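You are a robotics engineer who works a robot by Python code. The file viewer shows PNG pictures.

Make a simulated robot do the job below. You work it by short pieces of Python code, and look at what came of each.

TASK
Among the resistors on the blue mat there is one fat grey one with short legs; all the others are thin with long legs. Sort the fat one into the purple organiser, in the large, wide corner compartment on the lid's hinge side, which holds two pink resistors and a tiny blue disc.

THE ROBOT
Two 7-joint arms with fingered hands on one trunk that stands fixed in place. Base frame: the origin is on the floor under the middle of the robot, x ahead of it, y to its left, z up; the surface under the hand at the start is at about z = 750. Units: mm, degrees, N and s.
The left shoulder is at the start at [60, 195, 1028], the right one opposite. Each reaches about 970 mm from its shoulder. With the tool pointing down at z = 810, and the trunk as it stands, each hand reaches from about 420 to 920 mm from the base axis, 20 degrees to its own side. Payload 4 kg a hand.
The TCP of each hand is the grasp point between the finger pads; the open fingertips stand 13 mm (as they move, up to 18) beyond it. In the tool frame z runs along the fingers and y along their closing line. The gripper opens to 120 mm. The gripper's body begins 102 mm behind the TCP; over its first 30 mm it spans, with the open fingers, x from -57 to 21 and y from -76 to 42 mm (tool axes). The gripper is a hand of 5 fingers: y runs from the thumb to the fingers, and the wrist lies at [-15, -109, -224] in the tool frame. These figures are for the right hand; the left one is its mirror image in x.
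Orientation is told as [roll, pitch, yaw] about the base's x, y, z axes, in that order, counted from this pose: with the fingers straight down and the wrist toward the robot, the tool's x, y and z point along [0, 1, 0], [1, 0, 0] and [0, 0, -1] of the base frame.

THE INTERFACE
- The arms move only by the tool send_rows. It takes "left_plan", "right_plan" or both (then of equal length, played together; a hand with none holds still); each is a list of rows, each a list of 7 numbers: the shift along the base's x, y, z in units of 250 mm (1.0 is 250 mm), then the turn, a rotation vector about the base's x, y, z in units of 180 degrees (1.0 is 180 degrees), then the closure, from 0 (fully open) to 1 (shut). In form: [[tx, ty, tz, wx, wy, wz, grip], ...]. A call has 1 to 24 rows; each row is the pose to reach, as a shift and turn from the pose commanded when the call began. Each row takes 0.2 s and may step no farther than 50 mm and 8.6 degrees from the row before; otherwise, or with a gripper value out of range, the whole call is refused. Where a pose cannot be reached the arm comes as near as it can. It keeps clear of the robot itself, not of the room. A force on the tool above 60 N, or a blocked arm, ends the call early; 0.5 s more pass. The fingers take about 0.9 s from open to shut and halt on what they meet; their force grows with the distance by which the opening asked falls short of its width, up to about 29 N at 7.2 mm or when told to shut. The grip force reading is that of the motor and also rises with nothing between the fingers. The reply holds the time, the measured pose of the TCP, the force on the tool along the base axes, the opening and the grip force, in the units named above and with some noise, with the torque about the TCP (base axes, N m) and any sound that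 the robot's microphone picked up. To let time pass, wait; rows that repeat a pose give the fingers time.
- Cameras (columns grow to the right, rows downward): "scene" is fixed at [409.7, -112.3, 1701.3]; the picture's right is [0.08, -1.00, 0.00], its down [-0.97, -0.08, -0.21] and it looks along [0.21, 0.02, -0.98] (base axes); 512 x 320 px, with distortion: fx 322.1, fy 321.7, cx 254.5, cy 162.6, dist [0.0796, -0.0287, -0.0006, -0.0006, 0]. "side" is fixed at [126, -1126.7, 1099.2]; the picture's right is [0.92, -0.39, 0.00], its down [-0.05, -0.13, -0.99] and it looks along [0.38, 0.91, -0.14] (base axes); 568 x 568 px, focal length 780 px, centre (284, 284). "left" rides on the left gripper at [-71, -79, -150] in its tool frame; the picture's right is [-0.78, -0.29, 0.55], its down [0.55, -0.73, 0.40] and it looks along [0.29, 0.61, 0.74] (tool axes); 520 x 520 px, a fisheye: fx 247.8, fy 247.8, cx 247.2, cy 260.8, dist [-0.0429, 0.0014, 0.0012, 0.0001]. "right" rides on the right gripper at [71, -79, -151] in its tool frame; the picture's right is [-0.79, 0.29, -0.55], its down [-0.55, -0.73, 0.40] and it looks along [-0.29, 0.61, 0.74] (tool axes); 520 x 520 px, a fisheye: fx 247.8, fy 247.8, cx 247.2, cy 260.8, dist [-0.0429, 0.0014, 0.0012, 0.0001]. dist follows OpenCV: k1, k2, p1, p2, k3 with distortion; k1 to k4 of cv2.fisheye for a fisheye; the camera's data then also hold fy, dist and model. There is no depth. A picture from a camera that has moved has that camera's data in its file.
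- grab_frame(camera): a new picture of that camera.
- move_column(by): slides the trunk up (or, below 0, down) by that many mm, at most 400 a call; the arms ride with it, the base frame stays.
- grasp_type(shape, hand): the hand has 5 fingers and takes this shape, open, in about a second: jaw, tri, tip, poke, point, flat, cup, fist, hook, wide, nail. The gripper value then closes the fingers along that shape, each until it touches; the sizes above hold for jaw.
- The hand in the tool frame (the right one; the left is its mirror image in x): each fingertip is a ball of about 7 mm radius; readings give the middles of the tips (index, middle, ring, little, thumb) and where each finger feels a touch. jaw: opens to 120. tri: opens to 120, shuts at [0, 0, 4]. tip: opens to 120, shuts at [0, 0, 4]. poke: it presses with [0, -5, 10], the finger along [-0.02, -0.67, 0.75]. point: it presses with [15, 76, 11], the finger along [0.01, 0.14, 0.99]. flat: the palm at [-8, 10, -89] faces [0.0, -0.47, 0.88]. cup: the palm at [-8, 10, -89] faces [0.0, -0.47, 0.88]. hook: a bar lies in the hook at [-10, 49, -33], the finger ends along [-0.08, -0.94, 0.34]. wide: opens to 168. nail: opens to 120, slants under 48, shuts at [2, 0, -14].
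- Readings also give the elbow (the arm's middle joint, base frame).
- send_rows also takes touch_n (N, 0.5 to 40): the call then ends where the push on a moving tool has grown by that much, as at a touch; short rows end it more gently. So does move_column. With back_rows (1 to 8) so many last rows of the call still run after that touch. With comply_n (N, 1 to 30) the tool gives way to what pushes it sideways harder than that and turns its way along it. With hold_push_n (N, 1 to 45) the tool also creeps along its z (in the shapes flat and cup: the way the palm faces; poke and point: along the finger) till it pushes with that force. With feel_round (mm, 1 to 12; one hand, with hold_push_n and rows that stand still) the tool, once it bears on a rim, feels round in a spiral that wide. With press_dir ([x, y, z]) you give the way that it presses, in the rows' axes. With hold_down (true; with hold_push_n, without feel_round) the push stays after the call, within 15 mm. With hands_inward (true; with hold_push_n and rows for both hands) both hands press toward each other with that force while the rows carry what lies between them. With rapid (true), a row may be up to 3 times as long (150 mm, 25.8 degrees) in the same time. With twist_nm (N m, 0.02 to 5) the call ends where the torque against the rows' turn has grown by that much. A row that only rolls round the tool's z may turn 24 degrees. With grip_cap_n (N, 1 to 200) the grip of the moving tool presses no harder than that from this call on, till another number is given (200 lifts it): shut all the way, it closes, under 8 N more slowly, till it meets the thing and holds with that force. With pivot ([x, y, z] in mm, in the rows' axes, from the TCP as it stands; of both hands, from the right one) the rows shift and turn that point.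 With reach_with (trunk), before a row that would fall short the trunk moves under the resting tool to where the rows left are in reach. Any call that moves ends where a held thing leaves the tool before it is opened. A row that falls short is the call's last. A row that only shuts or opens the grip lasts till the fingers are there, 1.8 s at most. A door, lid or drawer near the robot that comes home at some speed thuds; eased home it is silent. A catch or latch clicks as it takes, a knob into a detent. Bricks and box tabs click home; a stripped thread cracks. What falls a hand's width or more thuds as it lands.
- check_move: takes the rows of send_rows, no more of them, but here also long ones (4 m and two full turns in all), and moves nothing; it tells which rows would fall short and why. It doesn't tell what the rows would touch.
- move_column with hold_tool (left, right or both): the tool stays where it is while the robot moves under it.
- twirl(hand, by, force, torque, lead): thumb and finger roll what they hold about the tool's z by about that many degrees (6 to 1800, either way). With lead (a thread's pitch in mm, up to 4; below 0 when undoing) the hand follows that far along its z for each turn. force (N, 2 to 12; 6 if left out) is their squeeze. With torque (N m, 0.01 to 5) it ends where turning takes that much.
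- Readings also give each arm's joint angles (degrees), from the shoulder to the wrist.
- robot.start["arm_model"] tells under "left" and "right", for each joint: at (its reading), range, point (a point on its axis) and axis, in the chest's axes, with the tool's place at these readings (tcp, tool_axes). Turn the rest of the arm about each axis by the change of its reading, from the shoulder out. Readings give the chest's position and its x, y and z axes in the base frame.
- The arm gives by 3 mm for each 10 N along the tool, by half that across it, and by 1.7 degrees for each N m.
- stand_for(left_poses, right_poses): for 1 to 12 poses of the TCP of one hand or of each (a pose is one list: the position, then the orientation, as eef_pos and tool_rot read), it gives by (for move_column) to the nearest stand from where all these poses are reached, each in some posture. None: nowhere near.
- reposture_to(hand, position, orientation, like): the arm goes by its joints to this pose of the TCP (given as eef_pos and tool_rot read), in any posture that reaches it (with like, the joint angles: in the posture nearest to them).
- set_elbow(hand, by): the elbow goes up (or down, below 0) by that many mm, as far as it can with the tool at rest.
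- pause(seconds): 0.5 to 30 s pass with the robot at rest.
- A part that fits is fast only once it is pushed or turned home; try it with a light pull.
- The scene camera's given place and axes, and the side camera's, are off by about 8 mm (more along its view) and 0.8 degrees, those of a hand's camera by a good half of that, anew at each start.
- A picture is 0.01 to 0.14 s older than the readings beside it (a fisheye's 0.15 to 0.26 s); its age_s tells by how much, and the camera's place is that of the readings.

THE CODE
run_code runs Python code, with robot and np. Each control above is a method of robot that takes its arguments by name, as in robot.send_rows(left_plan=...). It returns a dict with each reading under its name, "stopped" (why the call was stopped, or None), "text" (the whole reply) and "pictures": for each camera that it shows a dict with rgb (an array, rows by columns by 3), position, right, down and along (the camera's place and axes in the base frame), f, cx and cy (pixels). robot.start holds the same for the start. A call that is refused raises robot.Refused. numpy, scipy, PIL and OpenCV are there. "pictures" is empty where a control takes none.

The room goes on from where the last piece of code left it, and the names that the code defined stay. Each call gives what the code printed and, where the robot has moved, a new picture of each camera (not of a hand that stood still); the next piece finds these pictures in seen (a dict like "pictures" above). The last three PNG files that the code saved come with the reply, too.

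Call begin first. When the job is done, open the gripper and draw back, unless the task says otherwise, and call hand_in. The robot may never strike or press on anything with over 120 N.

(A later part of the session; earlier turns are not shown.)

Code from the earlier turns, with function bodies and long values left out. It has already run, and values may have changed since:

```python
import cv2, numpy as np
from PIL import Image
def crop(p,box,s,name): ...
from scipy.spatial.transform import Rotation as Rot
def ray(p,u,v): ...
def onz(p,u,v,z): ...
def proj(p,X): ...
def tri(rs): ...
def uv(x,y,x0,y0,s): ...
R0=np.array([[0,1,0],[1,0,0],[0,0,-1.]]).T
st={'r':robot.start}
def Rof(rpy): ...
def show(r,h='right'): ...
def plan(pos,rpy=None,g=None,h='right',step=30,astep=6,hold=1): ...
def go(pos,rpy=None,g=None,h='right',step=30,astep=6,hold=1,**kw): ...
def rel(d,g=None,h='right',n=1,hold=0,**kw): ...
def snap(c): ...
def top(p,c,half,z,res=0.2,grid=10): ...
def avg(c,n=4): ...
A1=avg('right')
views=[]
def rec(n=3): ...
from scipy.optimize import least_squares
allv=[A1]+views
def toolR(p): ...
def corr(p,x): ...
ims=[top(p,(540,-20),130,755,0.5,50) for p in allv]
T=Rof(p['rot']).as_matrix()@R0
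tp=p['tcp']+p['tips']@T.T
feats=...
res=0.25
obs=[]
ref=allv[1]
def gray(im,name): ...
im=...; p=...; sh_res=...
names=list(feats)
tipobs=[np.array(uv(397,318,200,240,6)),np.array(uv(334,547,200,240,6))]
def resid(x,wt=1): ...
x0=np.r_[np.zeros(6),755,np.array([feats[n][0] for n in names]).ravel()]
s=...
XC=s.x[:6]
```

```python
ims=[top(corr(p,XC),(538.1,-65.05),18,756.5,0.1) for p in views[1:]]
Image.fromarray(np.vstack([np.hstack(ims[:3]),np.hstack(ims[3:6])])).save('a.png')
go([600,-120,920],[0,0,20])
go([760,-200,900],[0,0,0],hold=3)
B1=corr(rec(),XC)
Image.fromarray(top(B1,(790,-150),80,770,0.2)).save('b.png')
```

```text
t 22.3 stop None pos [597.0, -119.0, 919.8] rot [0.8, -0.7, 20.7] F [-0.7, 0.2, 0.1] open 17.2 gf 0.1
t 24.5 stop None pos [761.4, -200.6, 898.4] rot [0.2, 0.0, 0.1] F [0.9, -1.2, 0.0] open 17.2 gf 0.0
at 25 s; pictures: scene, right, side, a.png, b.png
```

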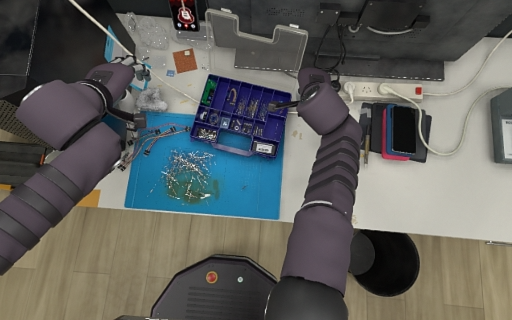

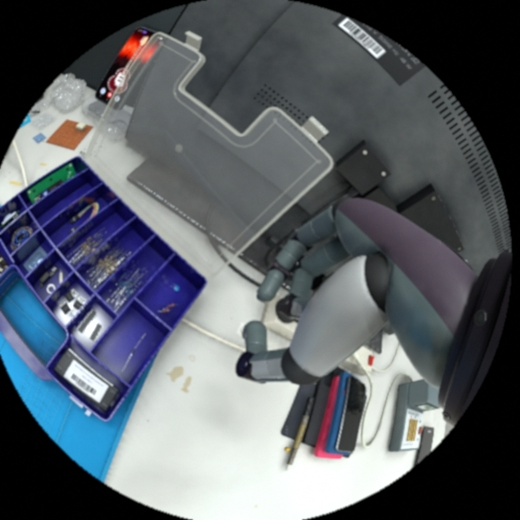

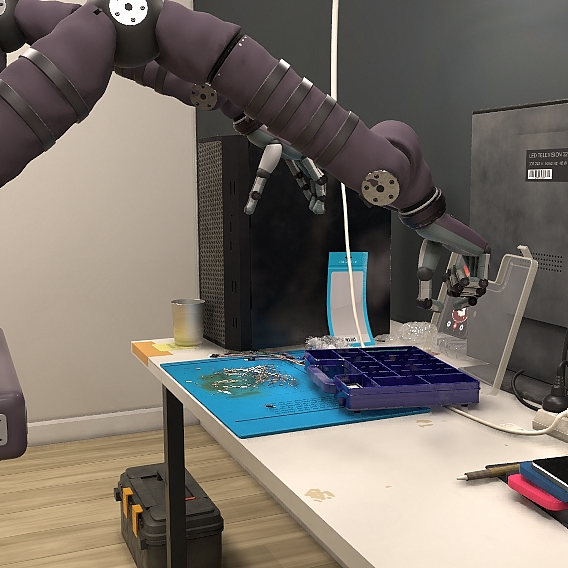

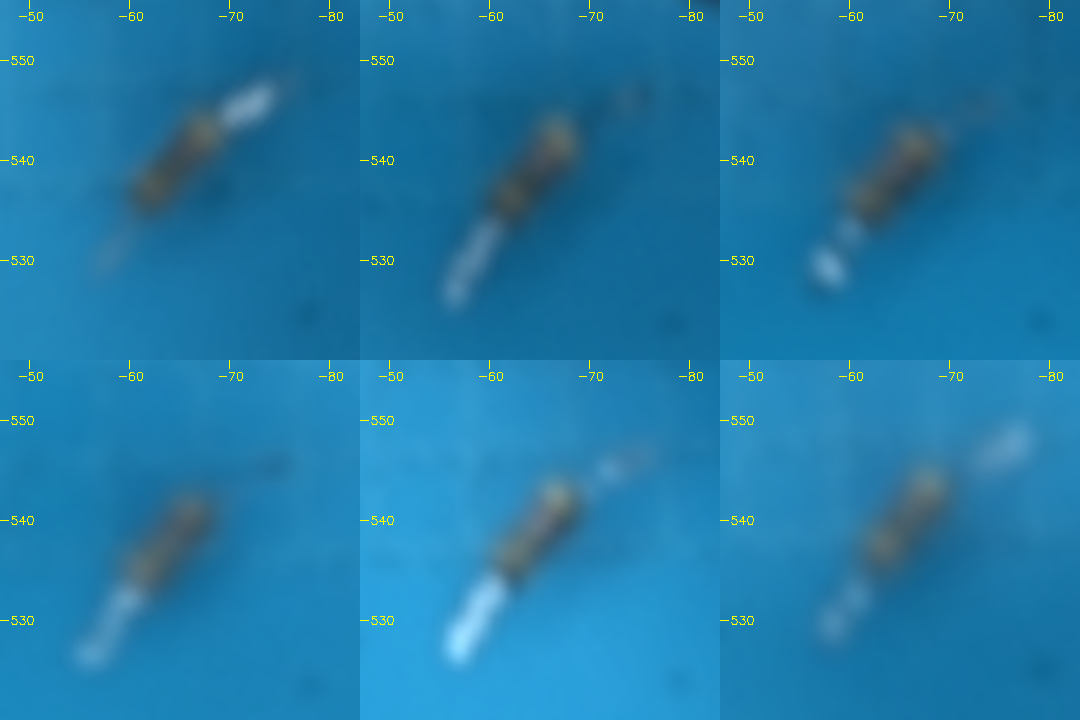

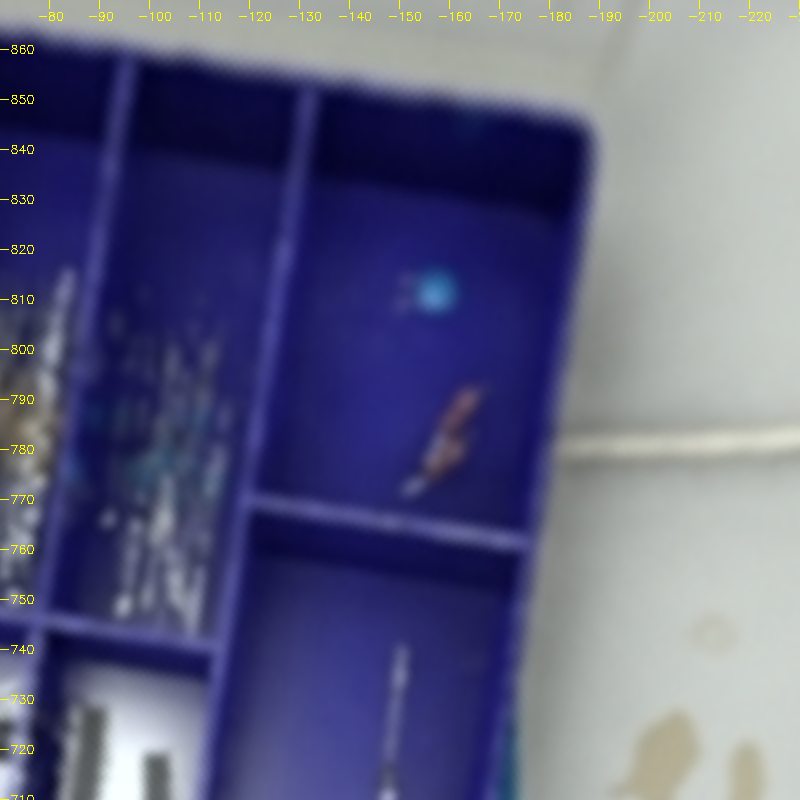

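```python
go([770,-160,860],[0,0,40],hold=3)
B2=corr(rec(),XC)
Image.fromarray(np.hstack([top(B1,(790,-150),60,795,0.2),top(B2,(790,-150),60,795,0.2)])).save('a.png')
Image.fromarray(np.hstack([top(B1,(790,-150),60,763,0.2),top(B2,(790,-150),60,763,0.2)])).save('b.png')
crop(snap('side'),(380,200,560,420),5,'c.png')
```

```text
t 27.1 stop None pos [770.8, -158.7, 861.7] rot [-0.1, 0.3, 40.0] F [-0.3, 0.5, 0.2] open 17.2 gf 0.1
at 28 s; pictures: scene, right, side, a.png, b.png, c.png
```

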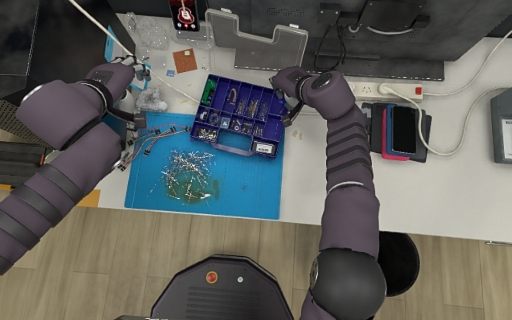

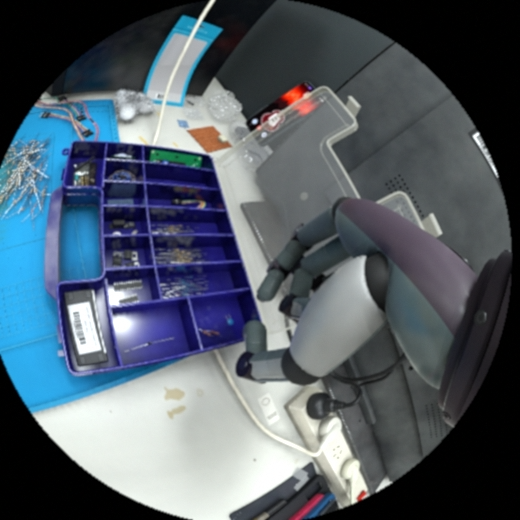

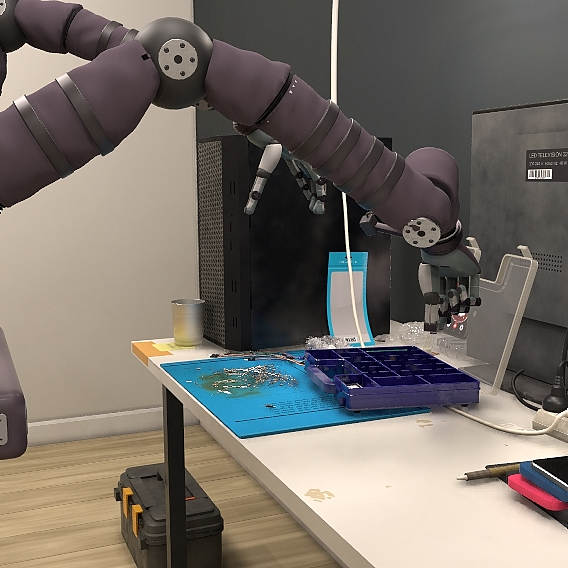

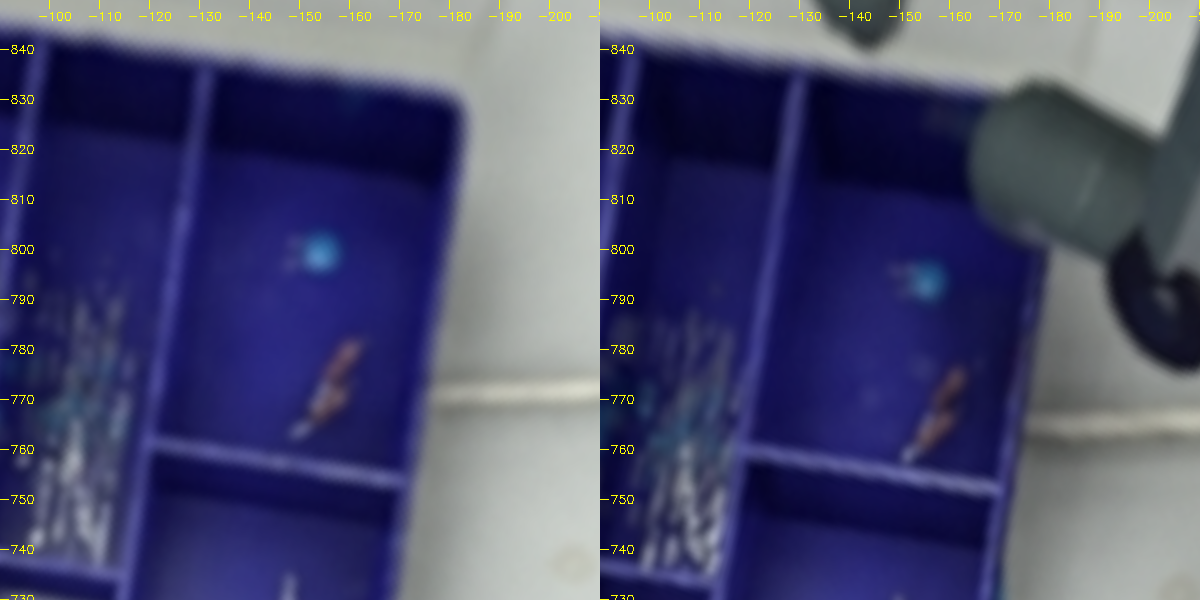

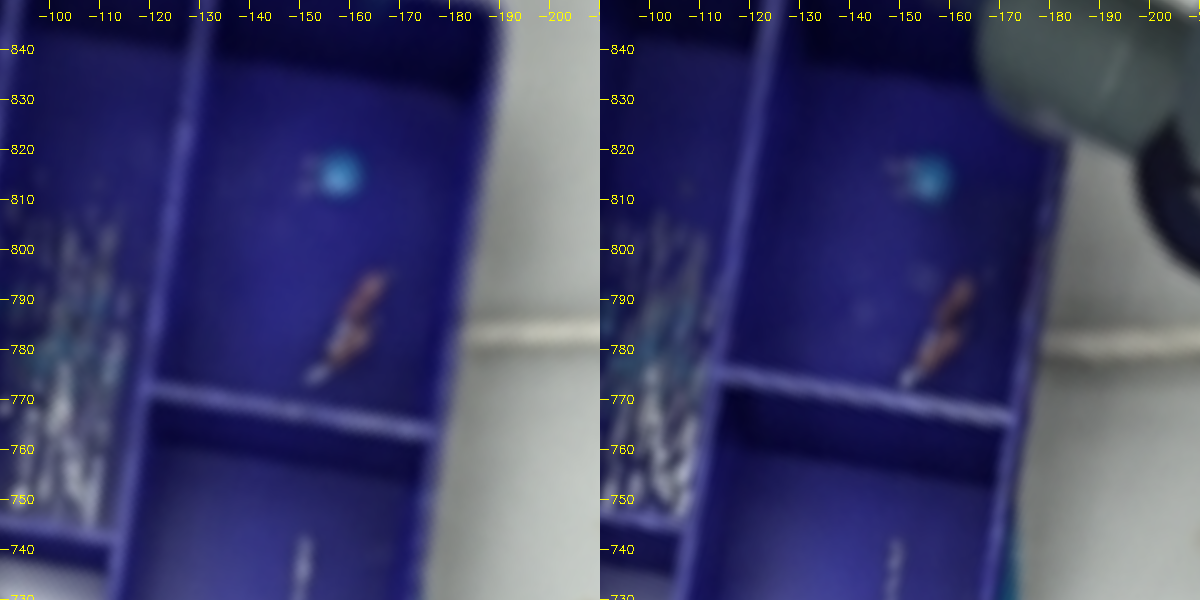

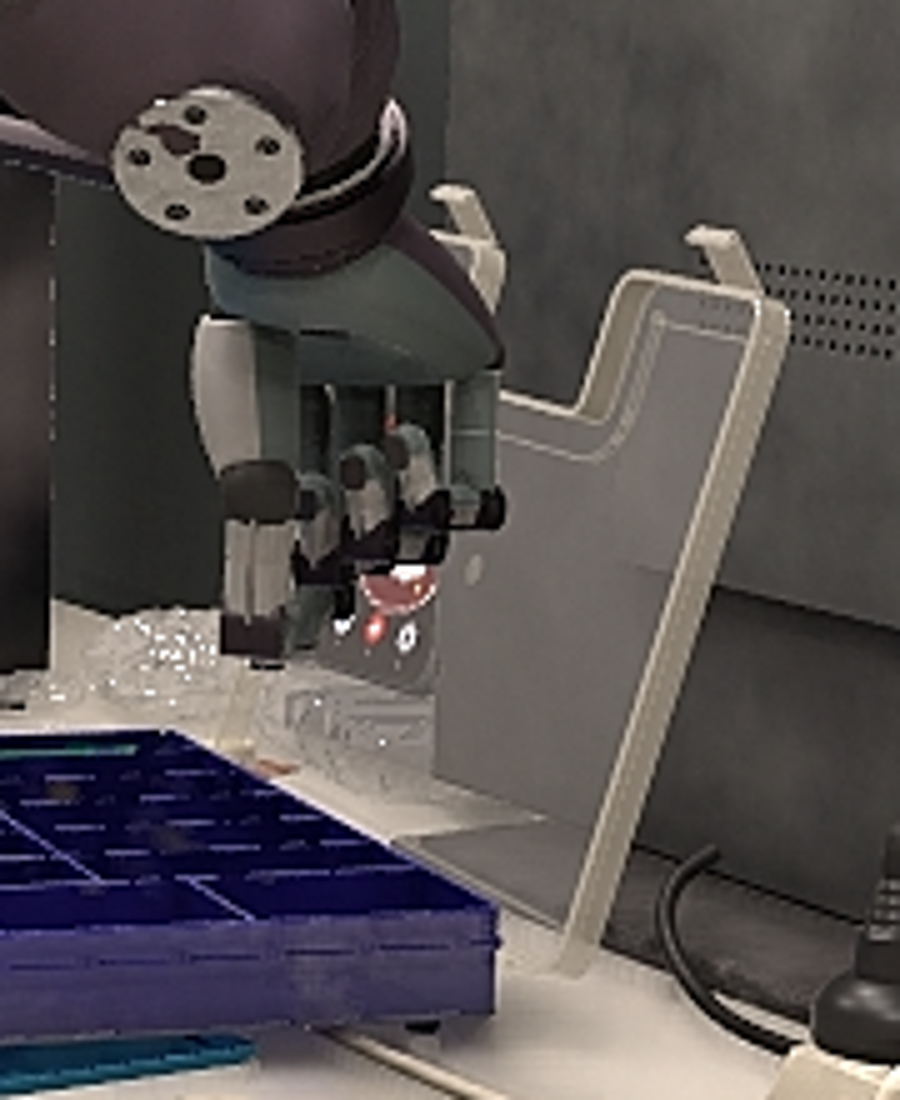

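```python
go([700,-130,880],[0,0,45])
go([560,-70,860],[0,0,49])
go([539.6,-64.9,790],[0,0,49],g=0.85,hold=3)
go([539.6,-64.9,768],[0,0,49],step=8,hold=3)
def tipsW(p):
    T=Rof(p['rot']).as_matrix()@R0
    return p['tcp']+p['tips']@T.T
def look(name='a.png',z=756.5,c=(538.3,-64.8)):
    p=corr(rec(),XC);tp=tipsW(p)
    print('tips',tp[[0,4]],'mid',tp[[0,4]].mean(0))
    im=top(p,c,30,z,0.1)
    for X in (tp[0],tp[4],tp[[0,4]].mean(0)):
        cv2.drawMarker(im,(int((c[1]-X[1])/0.1+299.5),int((c[0]-X[0])/0.1+299.5)),(255,0,0),cv2.MARKER_CROSS,14,1)
    raw=cv2.resize(p['rgb'][265:385,195:315],None,fx=5,fy=5,interpolation=cv2.INTER_CUBIC)
    Image.fromarray(np.hstack([im,raw])).save(name);return p
p=look()
crop(snap('side'),(220,330,340,430),8,'b.png')
```

```text
t 28.9 stop None pos [699.0, -132.1, 879.9] rot [-0.1, 0.1, 44.9] F [-0.3, -0.2, -0.3] open 17.2 gf 0.0
t 30.6 stop None pos [561.4, -70.0, 859.8] rot [-0.3, -0.4, 48.9] F [0.8, -0.5, 0.1] open 17.2 gf 0.1
t 32.0 stop None pos [538.6, -65.8, 789.7] rot [0.2, 0.2, 48.9] F [0.4, 0.9, 0.2] open 17.2 gf 0.0
t 33.5 stop None pos [539.0, -64.3, 767.4] rot [0.2, 0.1, 49.2] F [0.0, 0.5, 0.1] open 17.2 gf 0.1
tips [[548.1  -51.81 779.98]
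 [527.6  -76.9  782.13]] mid [537.85 -64.35 781.06]
at 34 s; pictures: scene, right, side, a.png, b.png
```

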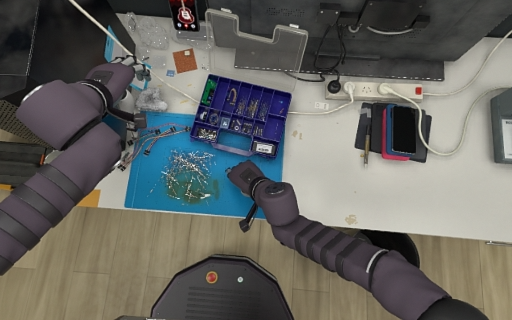

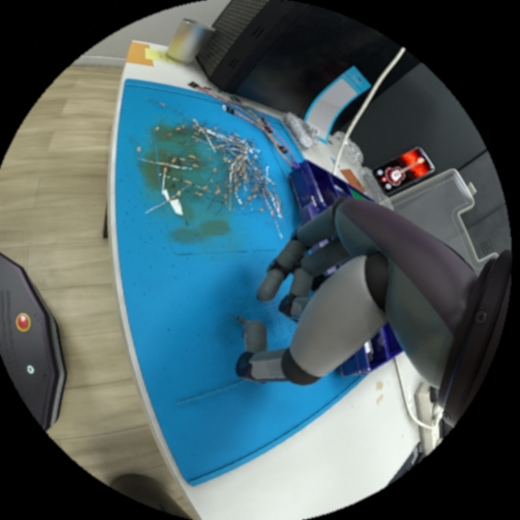

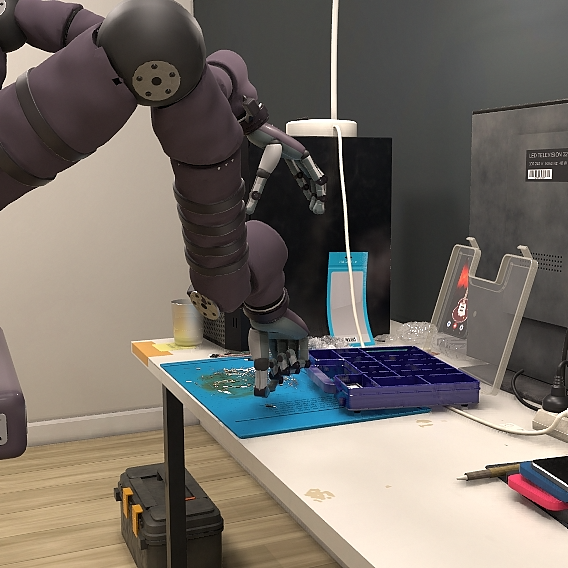

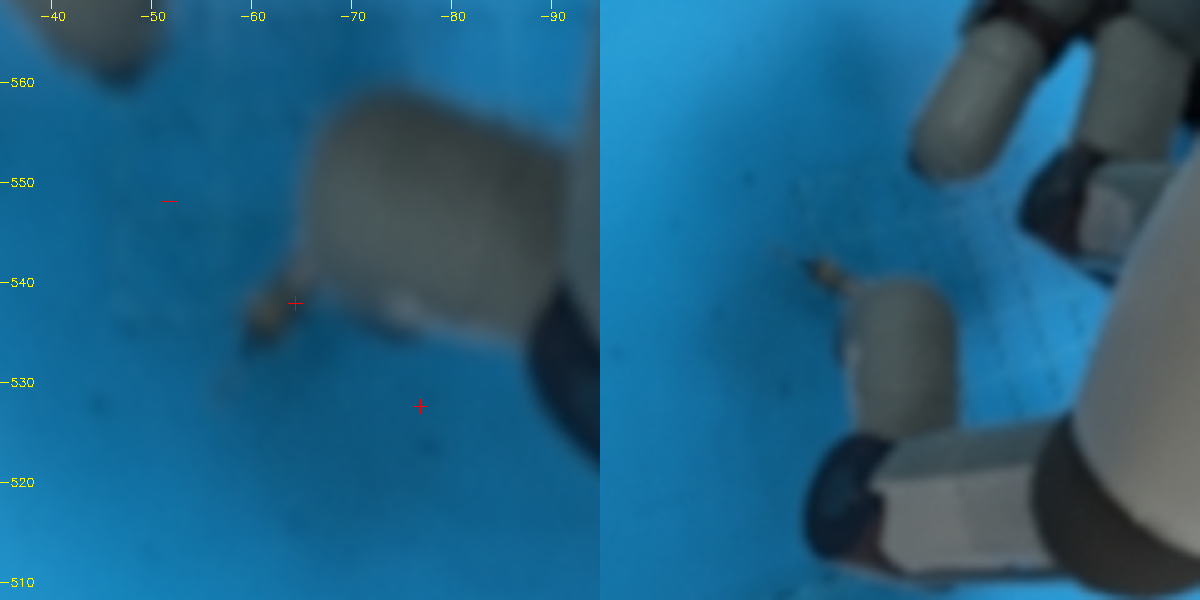

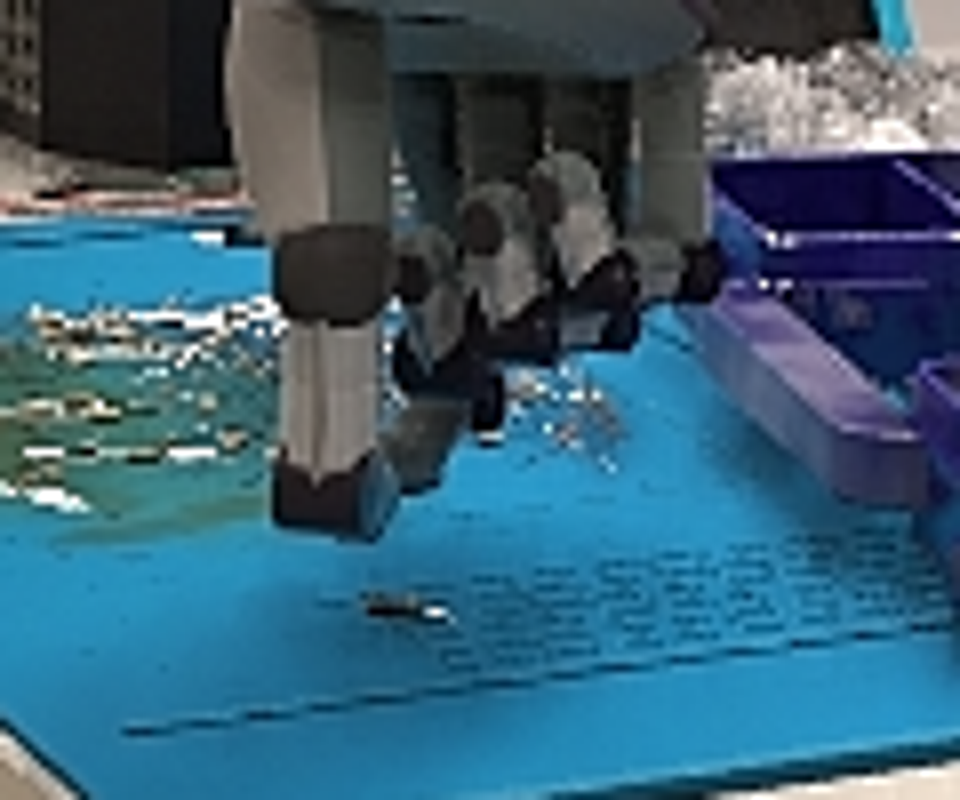

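```python
rel([0.4,0,-10],n=2,hold=1,touch_n=3)
r=rel([0,0,-14],n=10,touch_n=2.5)
print(r['text'])
p=look()
print(st['r']['right_force'])
crop(snap('side'),(220,330,340,430),8,'b.png')
```

```text
t 34.9 stop None pos [539.7, -62.9, 758.0] rot [0.2, 0.1, 49.5] F [0.1, -0.2, -0.1] open 17.2 gf 0.0
t 37.5 stop stopped in row 10 (right hand): the force on the tool changed by as much as was asked; the commanded pose now lies on the row's line, as far along as the tool got pos [539.8, -61.9, 747.4] rot [0.3, 0.1, 49.5] F [-0.1, -0.1, 0.8] open 18.0 gf 0.1
clock: 37.5
left_eef_pos: [659.9, 159.6, 1040.1]
left_tool_rot: [0.1, 0.1, -0.1]
left_force: [0.1, -0.8, 0.0]
left_torque: [0.04, 0.04, -0.03]
left_opening: 119.6
left_grip_force: 0.1
left_shape: jaw
left_fingertips: [[-5.4, 66.3, 5.0], [11.4, 67.2, 4.9], [27.6, 68.1, 0.4], [43.2, 68.7, -17.4], [-0.2, -66.9, 1.9]]
left_joint angles: [-17.8, 19.0, -1.6, 101.9, -47.5, 35.2, 43.7]
left_elbow: [203.0, 263.7, 1347.1]
right_eef_pos: [539.8, -61.9, 747.4]
right_tool_rot: [0.3, 0.1, 49.5]
right_force: [-0.1, -0.1, 0.8]
right_torque: [0.03, -0.03, -0.02]
right_opening: 18.0
right_grip_force: 0.1
right_shape: nail
right_fingertips: [[1.4, 15.4, -12.5], [-8.9, -8.4, -56.1], [-24.6, -10.0, -66.6], [-36.0, -10.9, -72.8], [1.3, -17.6, -15.2]]
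right_touch: [[5.3, 13.6, -5.8], -, -, -, -]
right_joint angles: [33.0, 47.3, 33.3, 126.9, -136.9, 14.3, 69.0]
right_elbow: [306.3, -393.2, 1188.2]
right joints allow a turn about the tool's z of: [130.0, -300.0]
trunk travel left (down, up): [-453.0, 137.0]
chest position: [1.2, -0.4, 1030.5]
chest axes: [[1.0, 0.0, -0.002], [0.0, 1.0, 0.0003], [0.002, -0.0003, 1.0]]
stopped in row 10 (right hand): the force on the tool changed by as much as was asked; the commanded pose now lies on the row's line, as far along as the tool got
tips [[548.6  -49.31 759.78]
 [527.26 -74.47 762.54]] mid [537.93 -61.89 761.16]
[0.2, -0.7, 0.6]
at 38 s; pictures: scene, right, side, a.png, b.png
```

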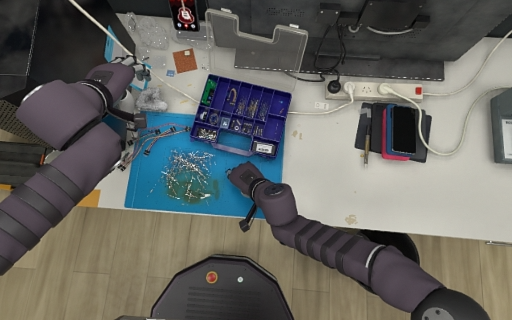

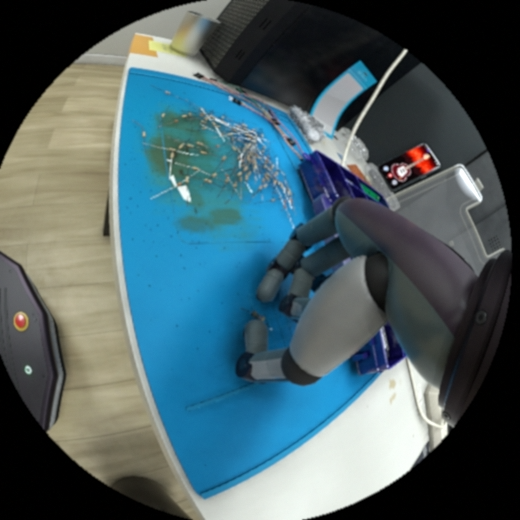

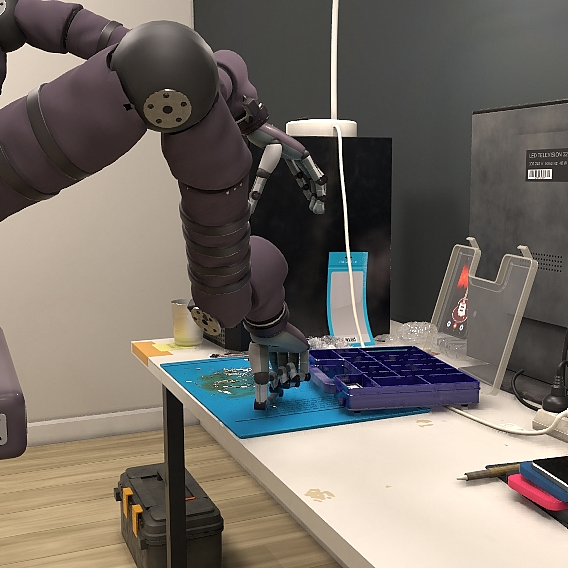

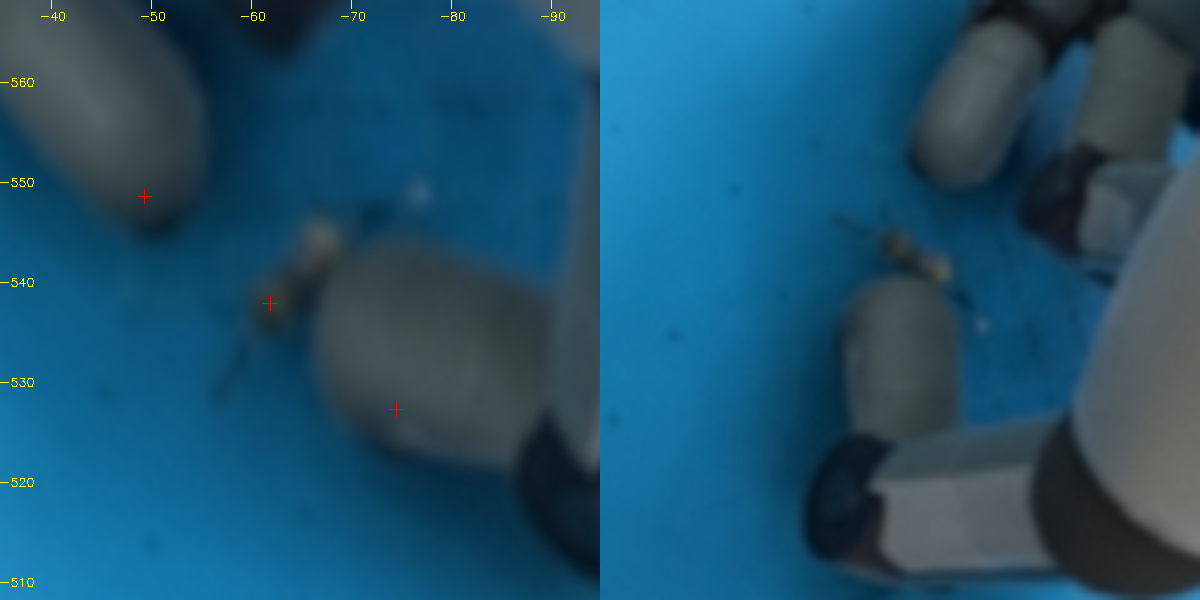

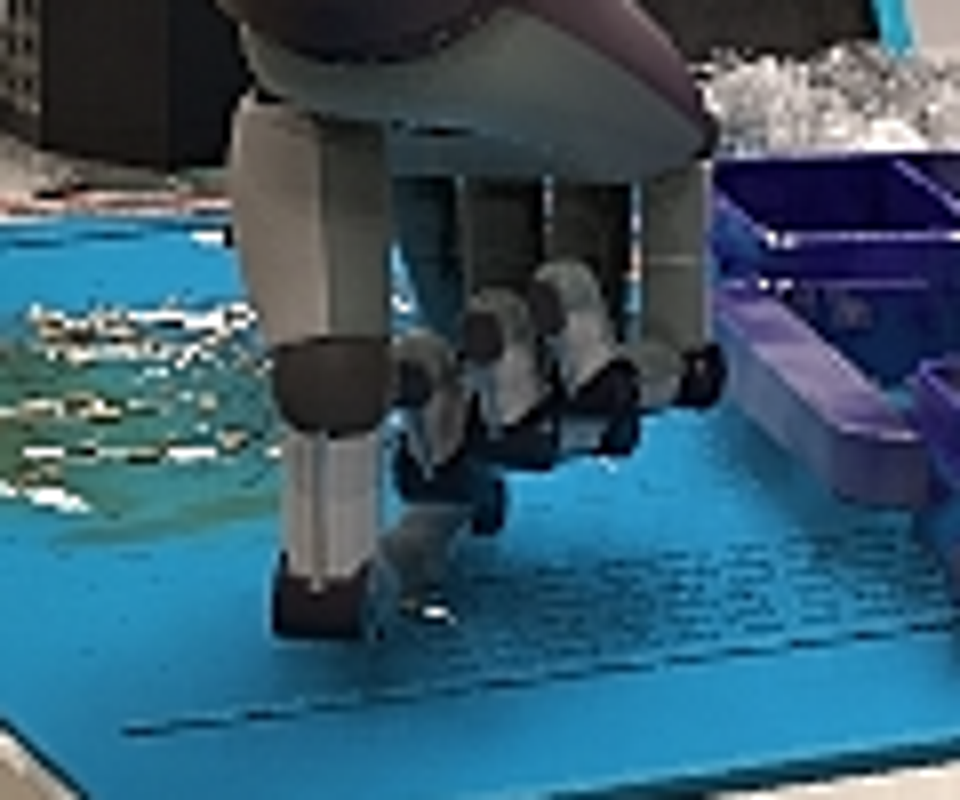

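```python
rel([0,0,4],n=1,hold=1)
rel([2.0,-2.3,0],n=1,hold=2)
p=look(z=755.5)
```

```text
t 38.7 stop None pos [539.2, -61.6, 750.5] rot [0.3, 0.1, 49.5] F [-0.5, 0.1, 1.0] open 18.3 gf 0.1
t 39.4 stop None pos [541.6, -64.8, 749.6] rot [0.3, 0.1, 49.5] F [0.3, 0.1, 0.1] open 18.2 gf 0.0
tips [[551.65 -51.94 763.38]
 [530.77 -75.93 763.63]] mid [541.21 -63.94 763.5 ]
at 40 s; pictures: scene, right, side, a.png
```

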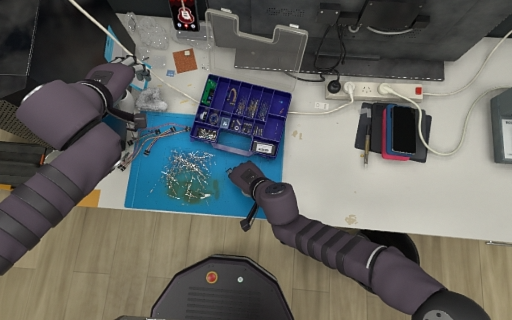

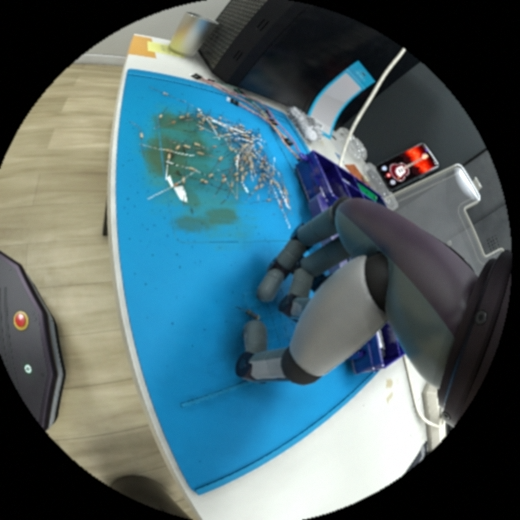

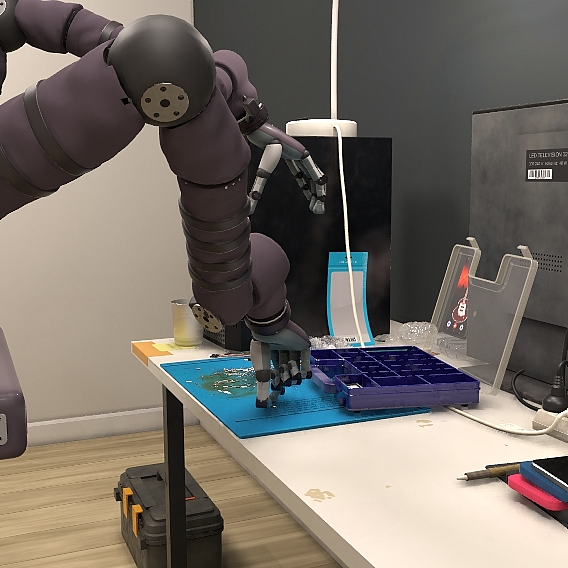

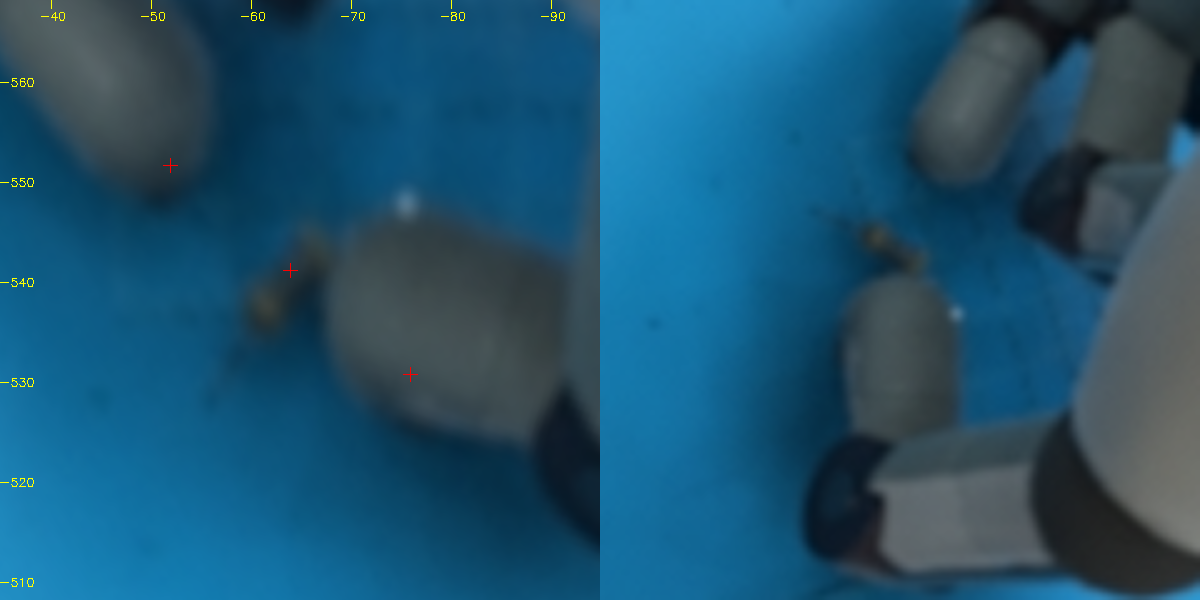

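```python
r=rel([0,0,0],n=6,hold_push_n=3)
print(r.get('right_touch'))
r=rel([0,0,0],g=1.0,n=8,hold_push_n=3,grip_cap_n=5)
print(r['text'])
p=look(z=755.5)
```

```text
t 41.5 stop None pos [543.1, -64.9, 747.1] rot [0.2, 0.0, 49.5] F [-0.5, 0.1, 4.0] open 18.4 gf 0.1
[[3.7, 16.4, -6.9], None, None, None, [-1.4, -12.7, -5.7]]
t 43.8 stop None pos [541.0, -64.5, 747.0] rot [0.3, 0.1, 49.5] F [-2.7, -2.3, 2.2] open 0.1 gf 4.5
clock: 43.8
left_eef_pos: [659.7, 159.5, 1040.3]
left_tool_rot: [0.1, 0.1, -0.1]
left_force: [0.8, 0.6, -0.4]
left_mean force: [0.19, 0.06, 0.1]
left_torque: [0.01, -0.03, -0.01]
left_opening: 119.6
left_grip_force: 0.1
left_shape: jaw
left_fingertips: [[-5.4, 66.3, 5.0], [11.4, 67.2, 4.9], [27.6, 68.1, 0.4], [43.2, 68.7, -17.4], [-0.2, -66.9, 1.9]]
left_joint angles: [-17.8, 19.1, -1.6, 101.9, -47.5, 35.2, 43.7]
left_elbow: [203.0, 263.7, 1347.1]
right_eef_pos: [541.0, -64.5, 747.0]
right_tool_rot: [0.3, 0.1, 49.5]
right_force: [-2.7, -2.3, 2.2]
right_mean force: [0.01, 0.31, 2.81]
right_torque: [0.03, 0.01, 0.0]
right_opening: 0.1
right_grip_force: 4.5
right_shape: nail
right_fingertips: [[3.7, 2.3, -14.1], [-8.1, -7.0, -63.8], [-23.8, -8.2, -73.3], [-37.2, -9.7, -79.6], [1.6, -11.2, -16.0]]
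right_touch: [[1.4, 0.8, -9.2], -, -, -, [0.7, -5.6, -9.6]]
right_joint angles: [33.2, 47.4, 33.3, 126.7, -136.7, 14.1, 68.5]
right_elbow: [306.7, -396.0, 1186.9]
right joints allow a turn about the tool's z of: [130.0, -300.0]
trunk travel left (down, up): [-453.0, 137.0]
chest position: [0.9, -0.5, 1030.6]
chest axes: [[1.0, -0.0001, -0.0018], [0.0001, 1.0, 0.0003], [0.0018, -0.0003, 1.0]]
tips [[539.65 -60.28 761.12]
 [532.49 -71.91 763.03]] mid [536.07 -66.09 762.07]
at 44 s; pictures: scene, right, side, a.png
```

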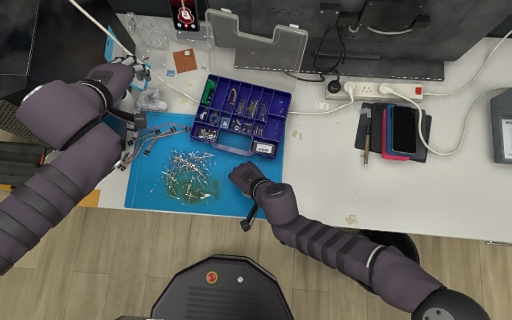

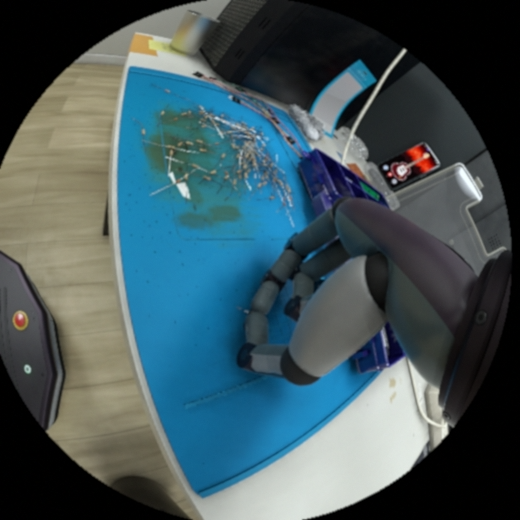

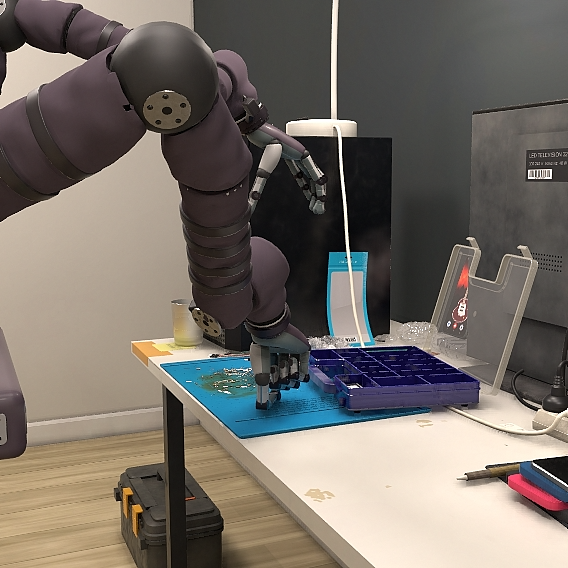

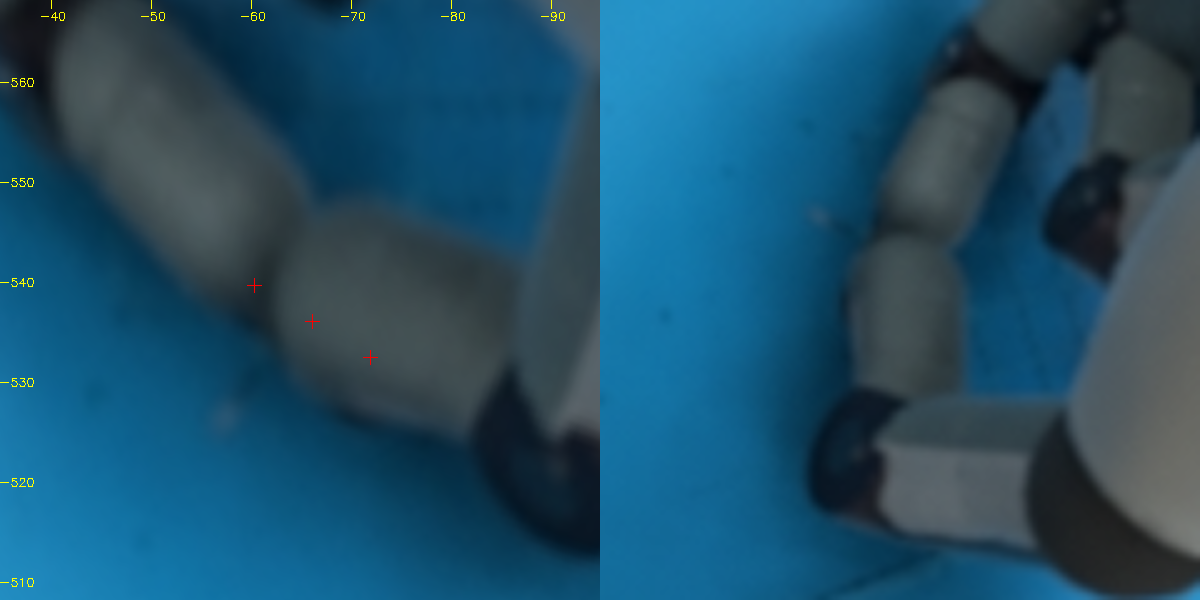

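```python
r=rel([0,0,24],n=3,hold=2)
print(r.get('right_touch'),r['right_fingertips'])
p=look(z=755.5)
crop(avg('side'),(220,330,340,430),8,'b.png')
```

```text
t 45.5 stop None pos [540.9, -66.2, 769.6] rot [0.2, 0.1, 49.5] F [-0.7, -0.2, -1.5] open 0.1 gf 3.2
[[0.3, -2.2, -8.3], None, None, None, [1.3, -6.5, -7.2]] [[4.2, 3.1, -13.7], [-8.3, -6.4, -63.2], [-23.9, -7.9, -72.8], [-37.8, -8.5, -80.8], [1.6, -11.2, -16.0]]
tips [[539.49 -61.04 783.42]
 [532.19 -73.61 785.73]] mid [535.84 -67.33 784.57]
at 46 s; pictures: scene, right, side, a.png, b.png
```

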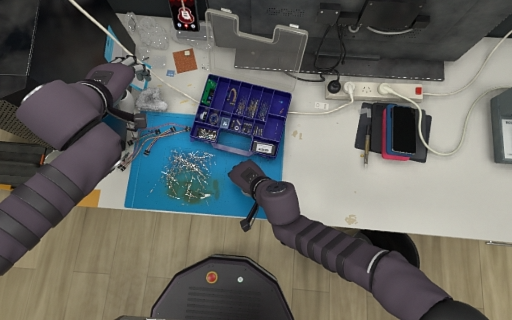

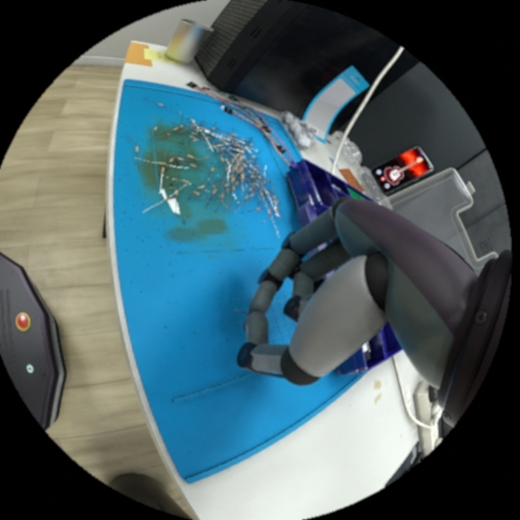

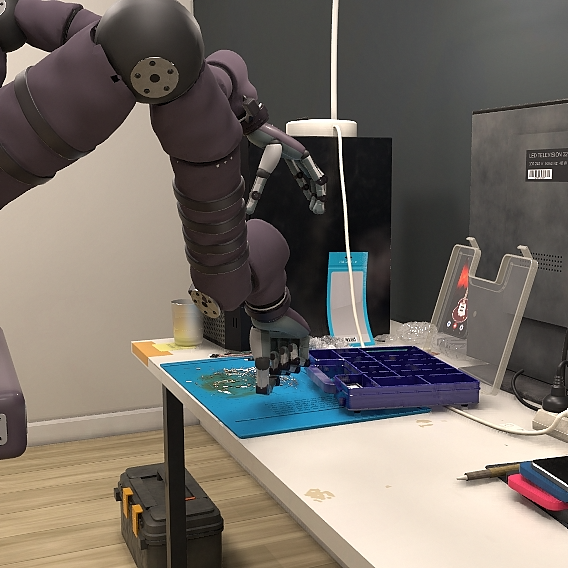

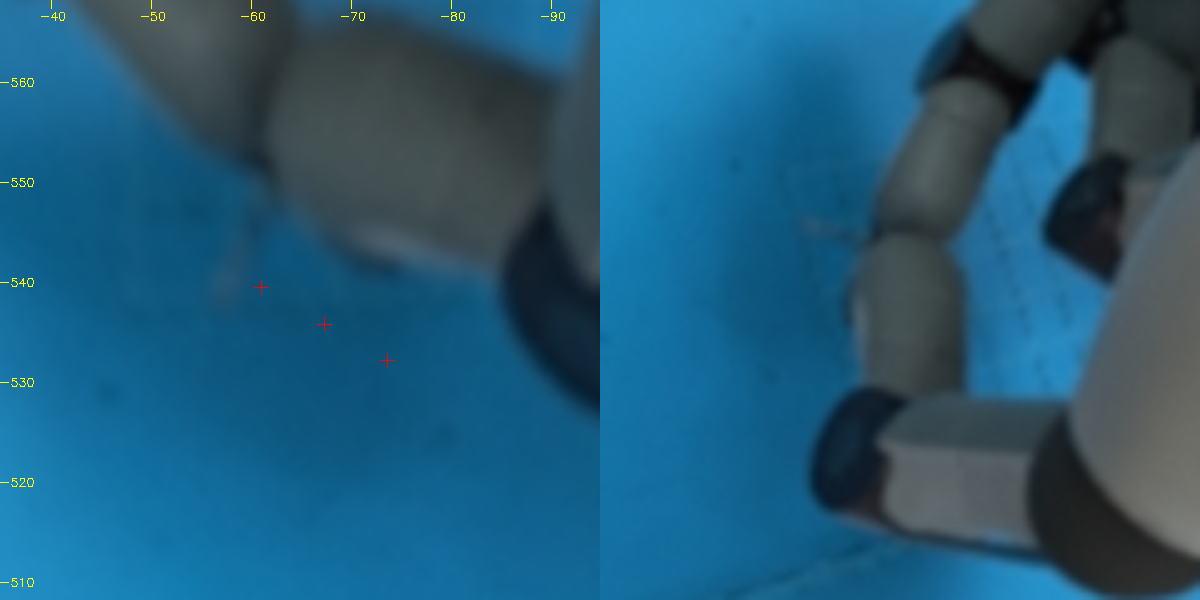

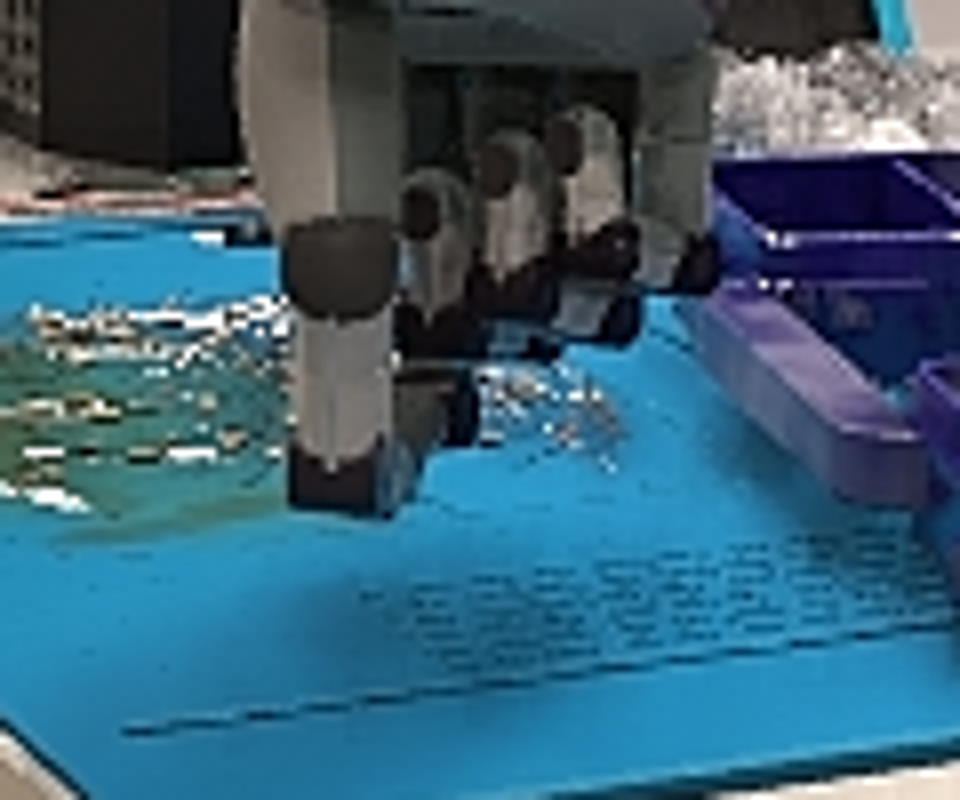

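```python
r=go([560,-80,835],[0,0,45],step=10,astep=3); print(r.get('right_touch'))
r=go([660,-135,840],[0,0,15],step=12,astep=3); print(r.get('right_touch'))
r=go([780,-150,835],[0,0,-8.5],step=12,astep=3,hold=3); print(r.get('right_touch'))
C1=corr(rec(),XC)
Sd2=avg('side')
crop(Sd2,(380,230,550,420),5,'b.png')
crop(C1,(160,240,320,400),6,'a.png')
print('lid top right',tri([ray(B1,333,163),ray(Sd2,*uv(790,315,380,200,5))]))
print('lid bottom right',tri([ray(B1,213,272),ray(Sd2,*uv(568,972,380,200,5))]))
print('box corner',tri([ray(B1,207,281),ray(Sd2,*uv(497,905,380,200,5))]))
```

```text
t 47.9 stop stopped in row 8 (right hand): the held thing left the tool; the commanded pose is now the measured one pos [556.6, -77.2, 824.9] rot [0.3, -0.2, 45.6] F [0.1, 0.8, 0.4] open 0.1 gf 3.0
None
t 50.8 stop None pos [659.5, -134.3, 837.8] rot [-0.2, -0.1, 15.0] F [-0.5, -0.3, 0.1] open 0.1 gf 4.5
None
t 53.6 stop None pos [781.4, -152.0, 835.7] rot [0.1, -0.2, -8.6] F [0.1, -0.1, -0.2] open 0.1 gf 4.7
None
lid top right (array([ 923.51, -201.49,  970.55]), [1.65, 1.65])
lid bottom right (array([ 860.18, -189.88,  773.26]), [0.66, 0.66])
box corner (array([ 833.78, -184.85,  793.96]), [3.77, 3.77])
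at 54 s; pictures: scene, right, side, b.png, a.png
```

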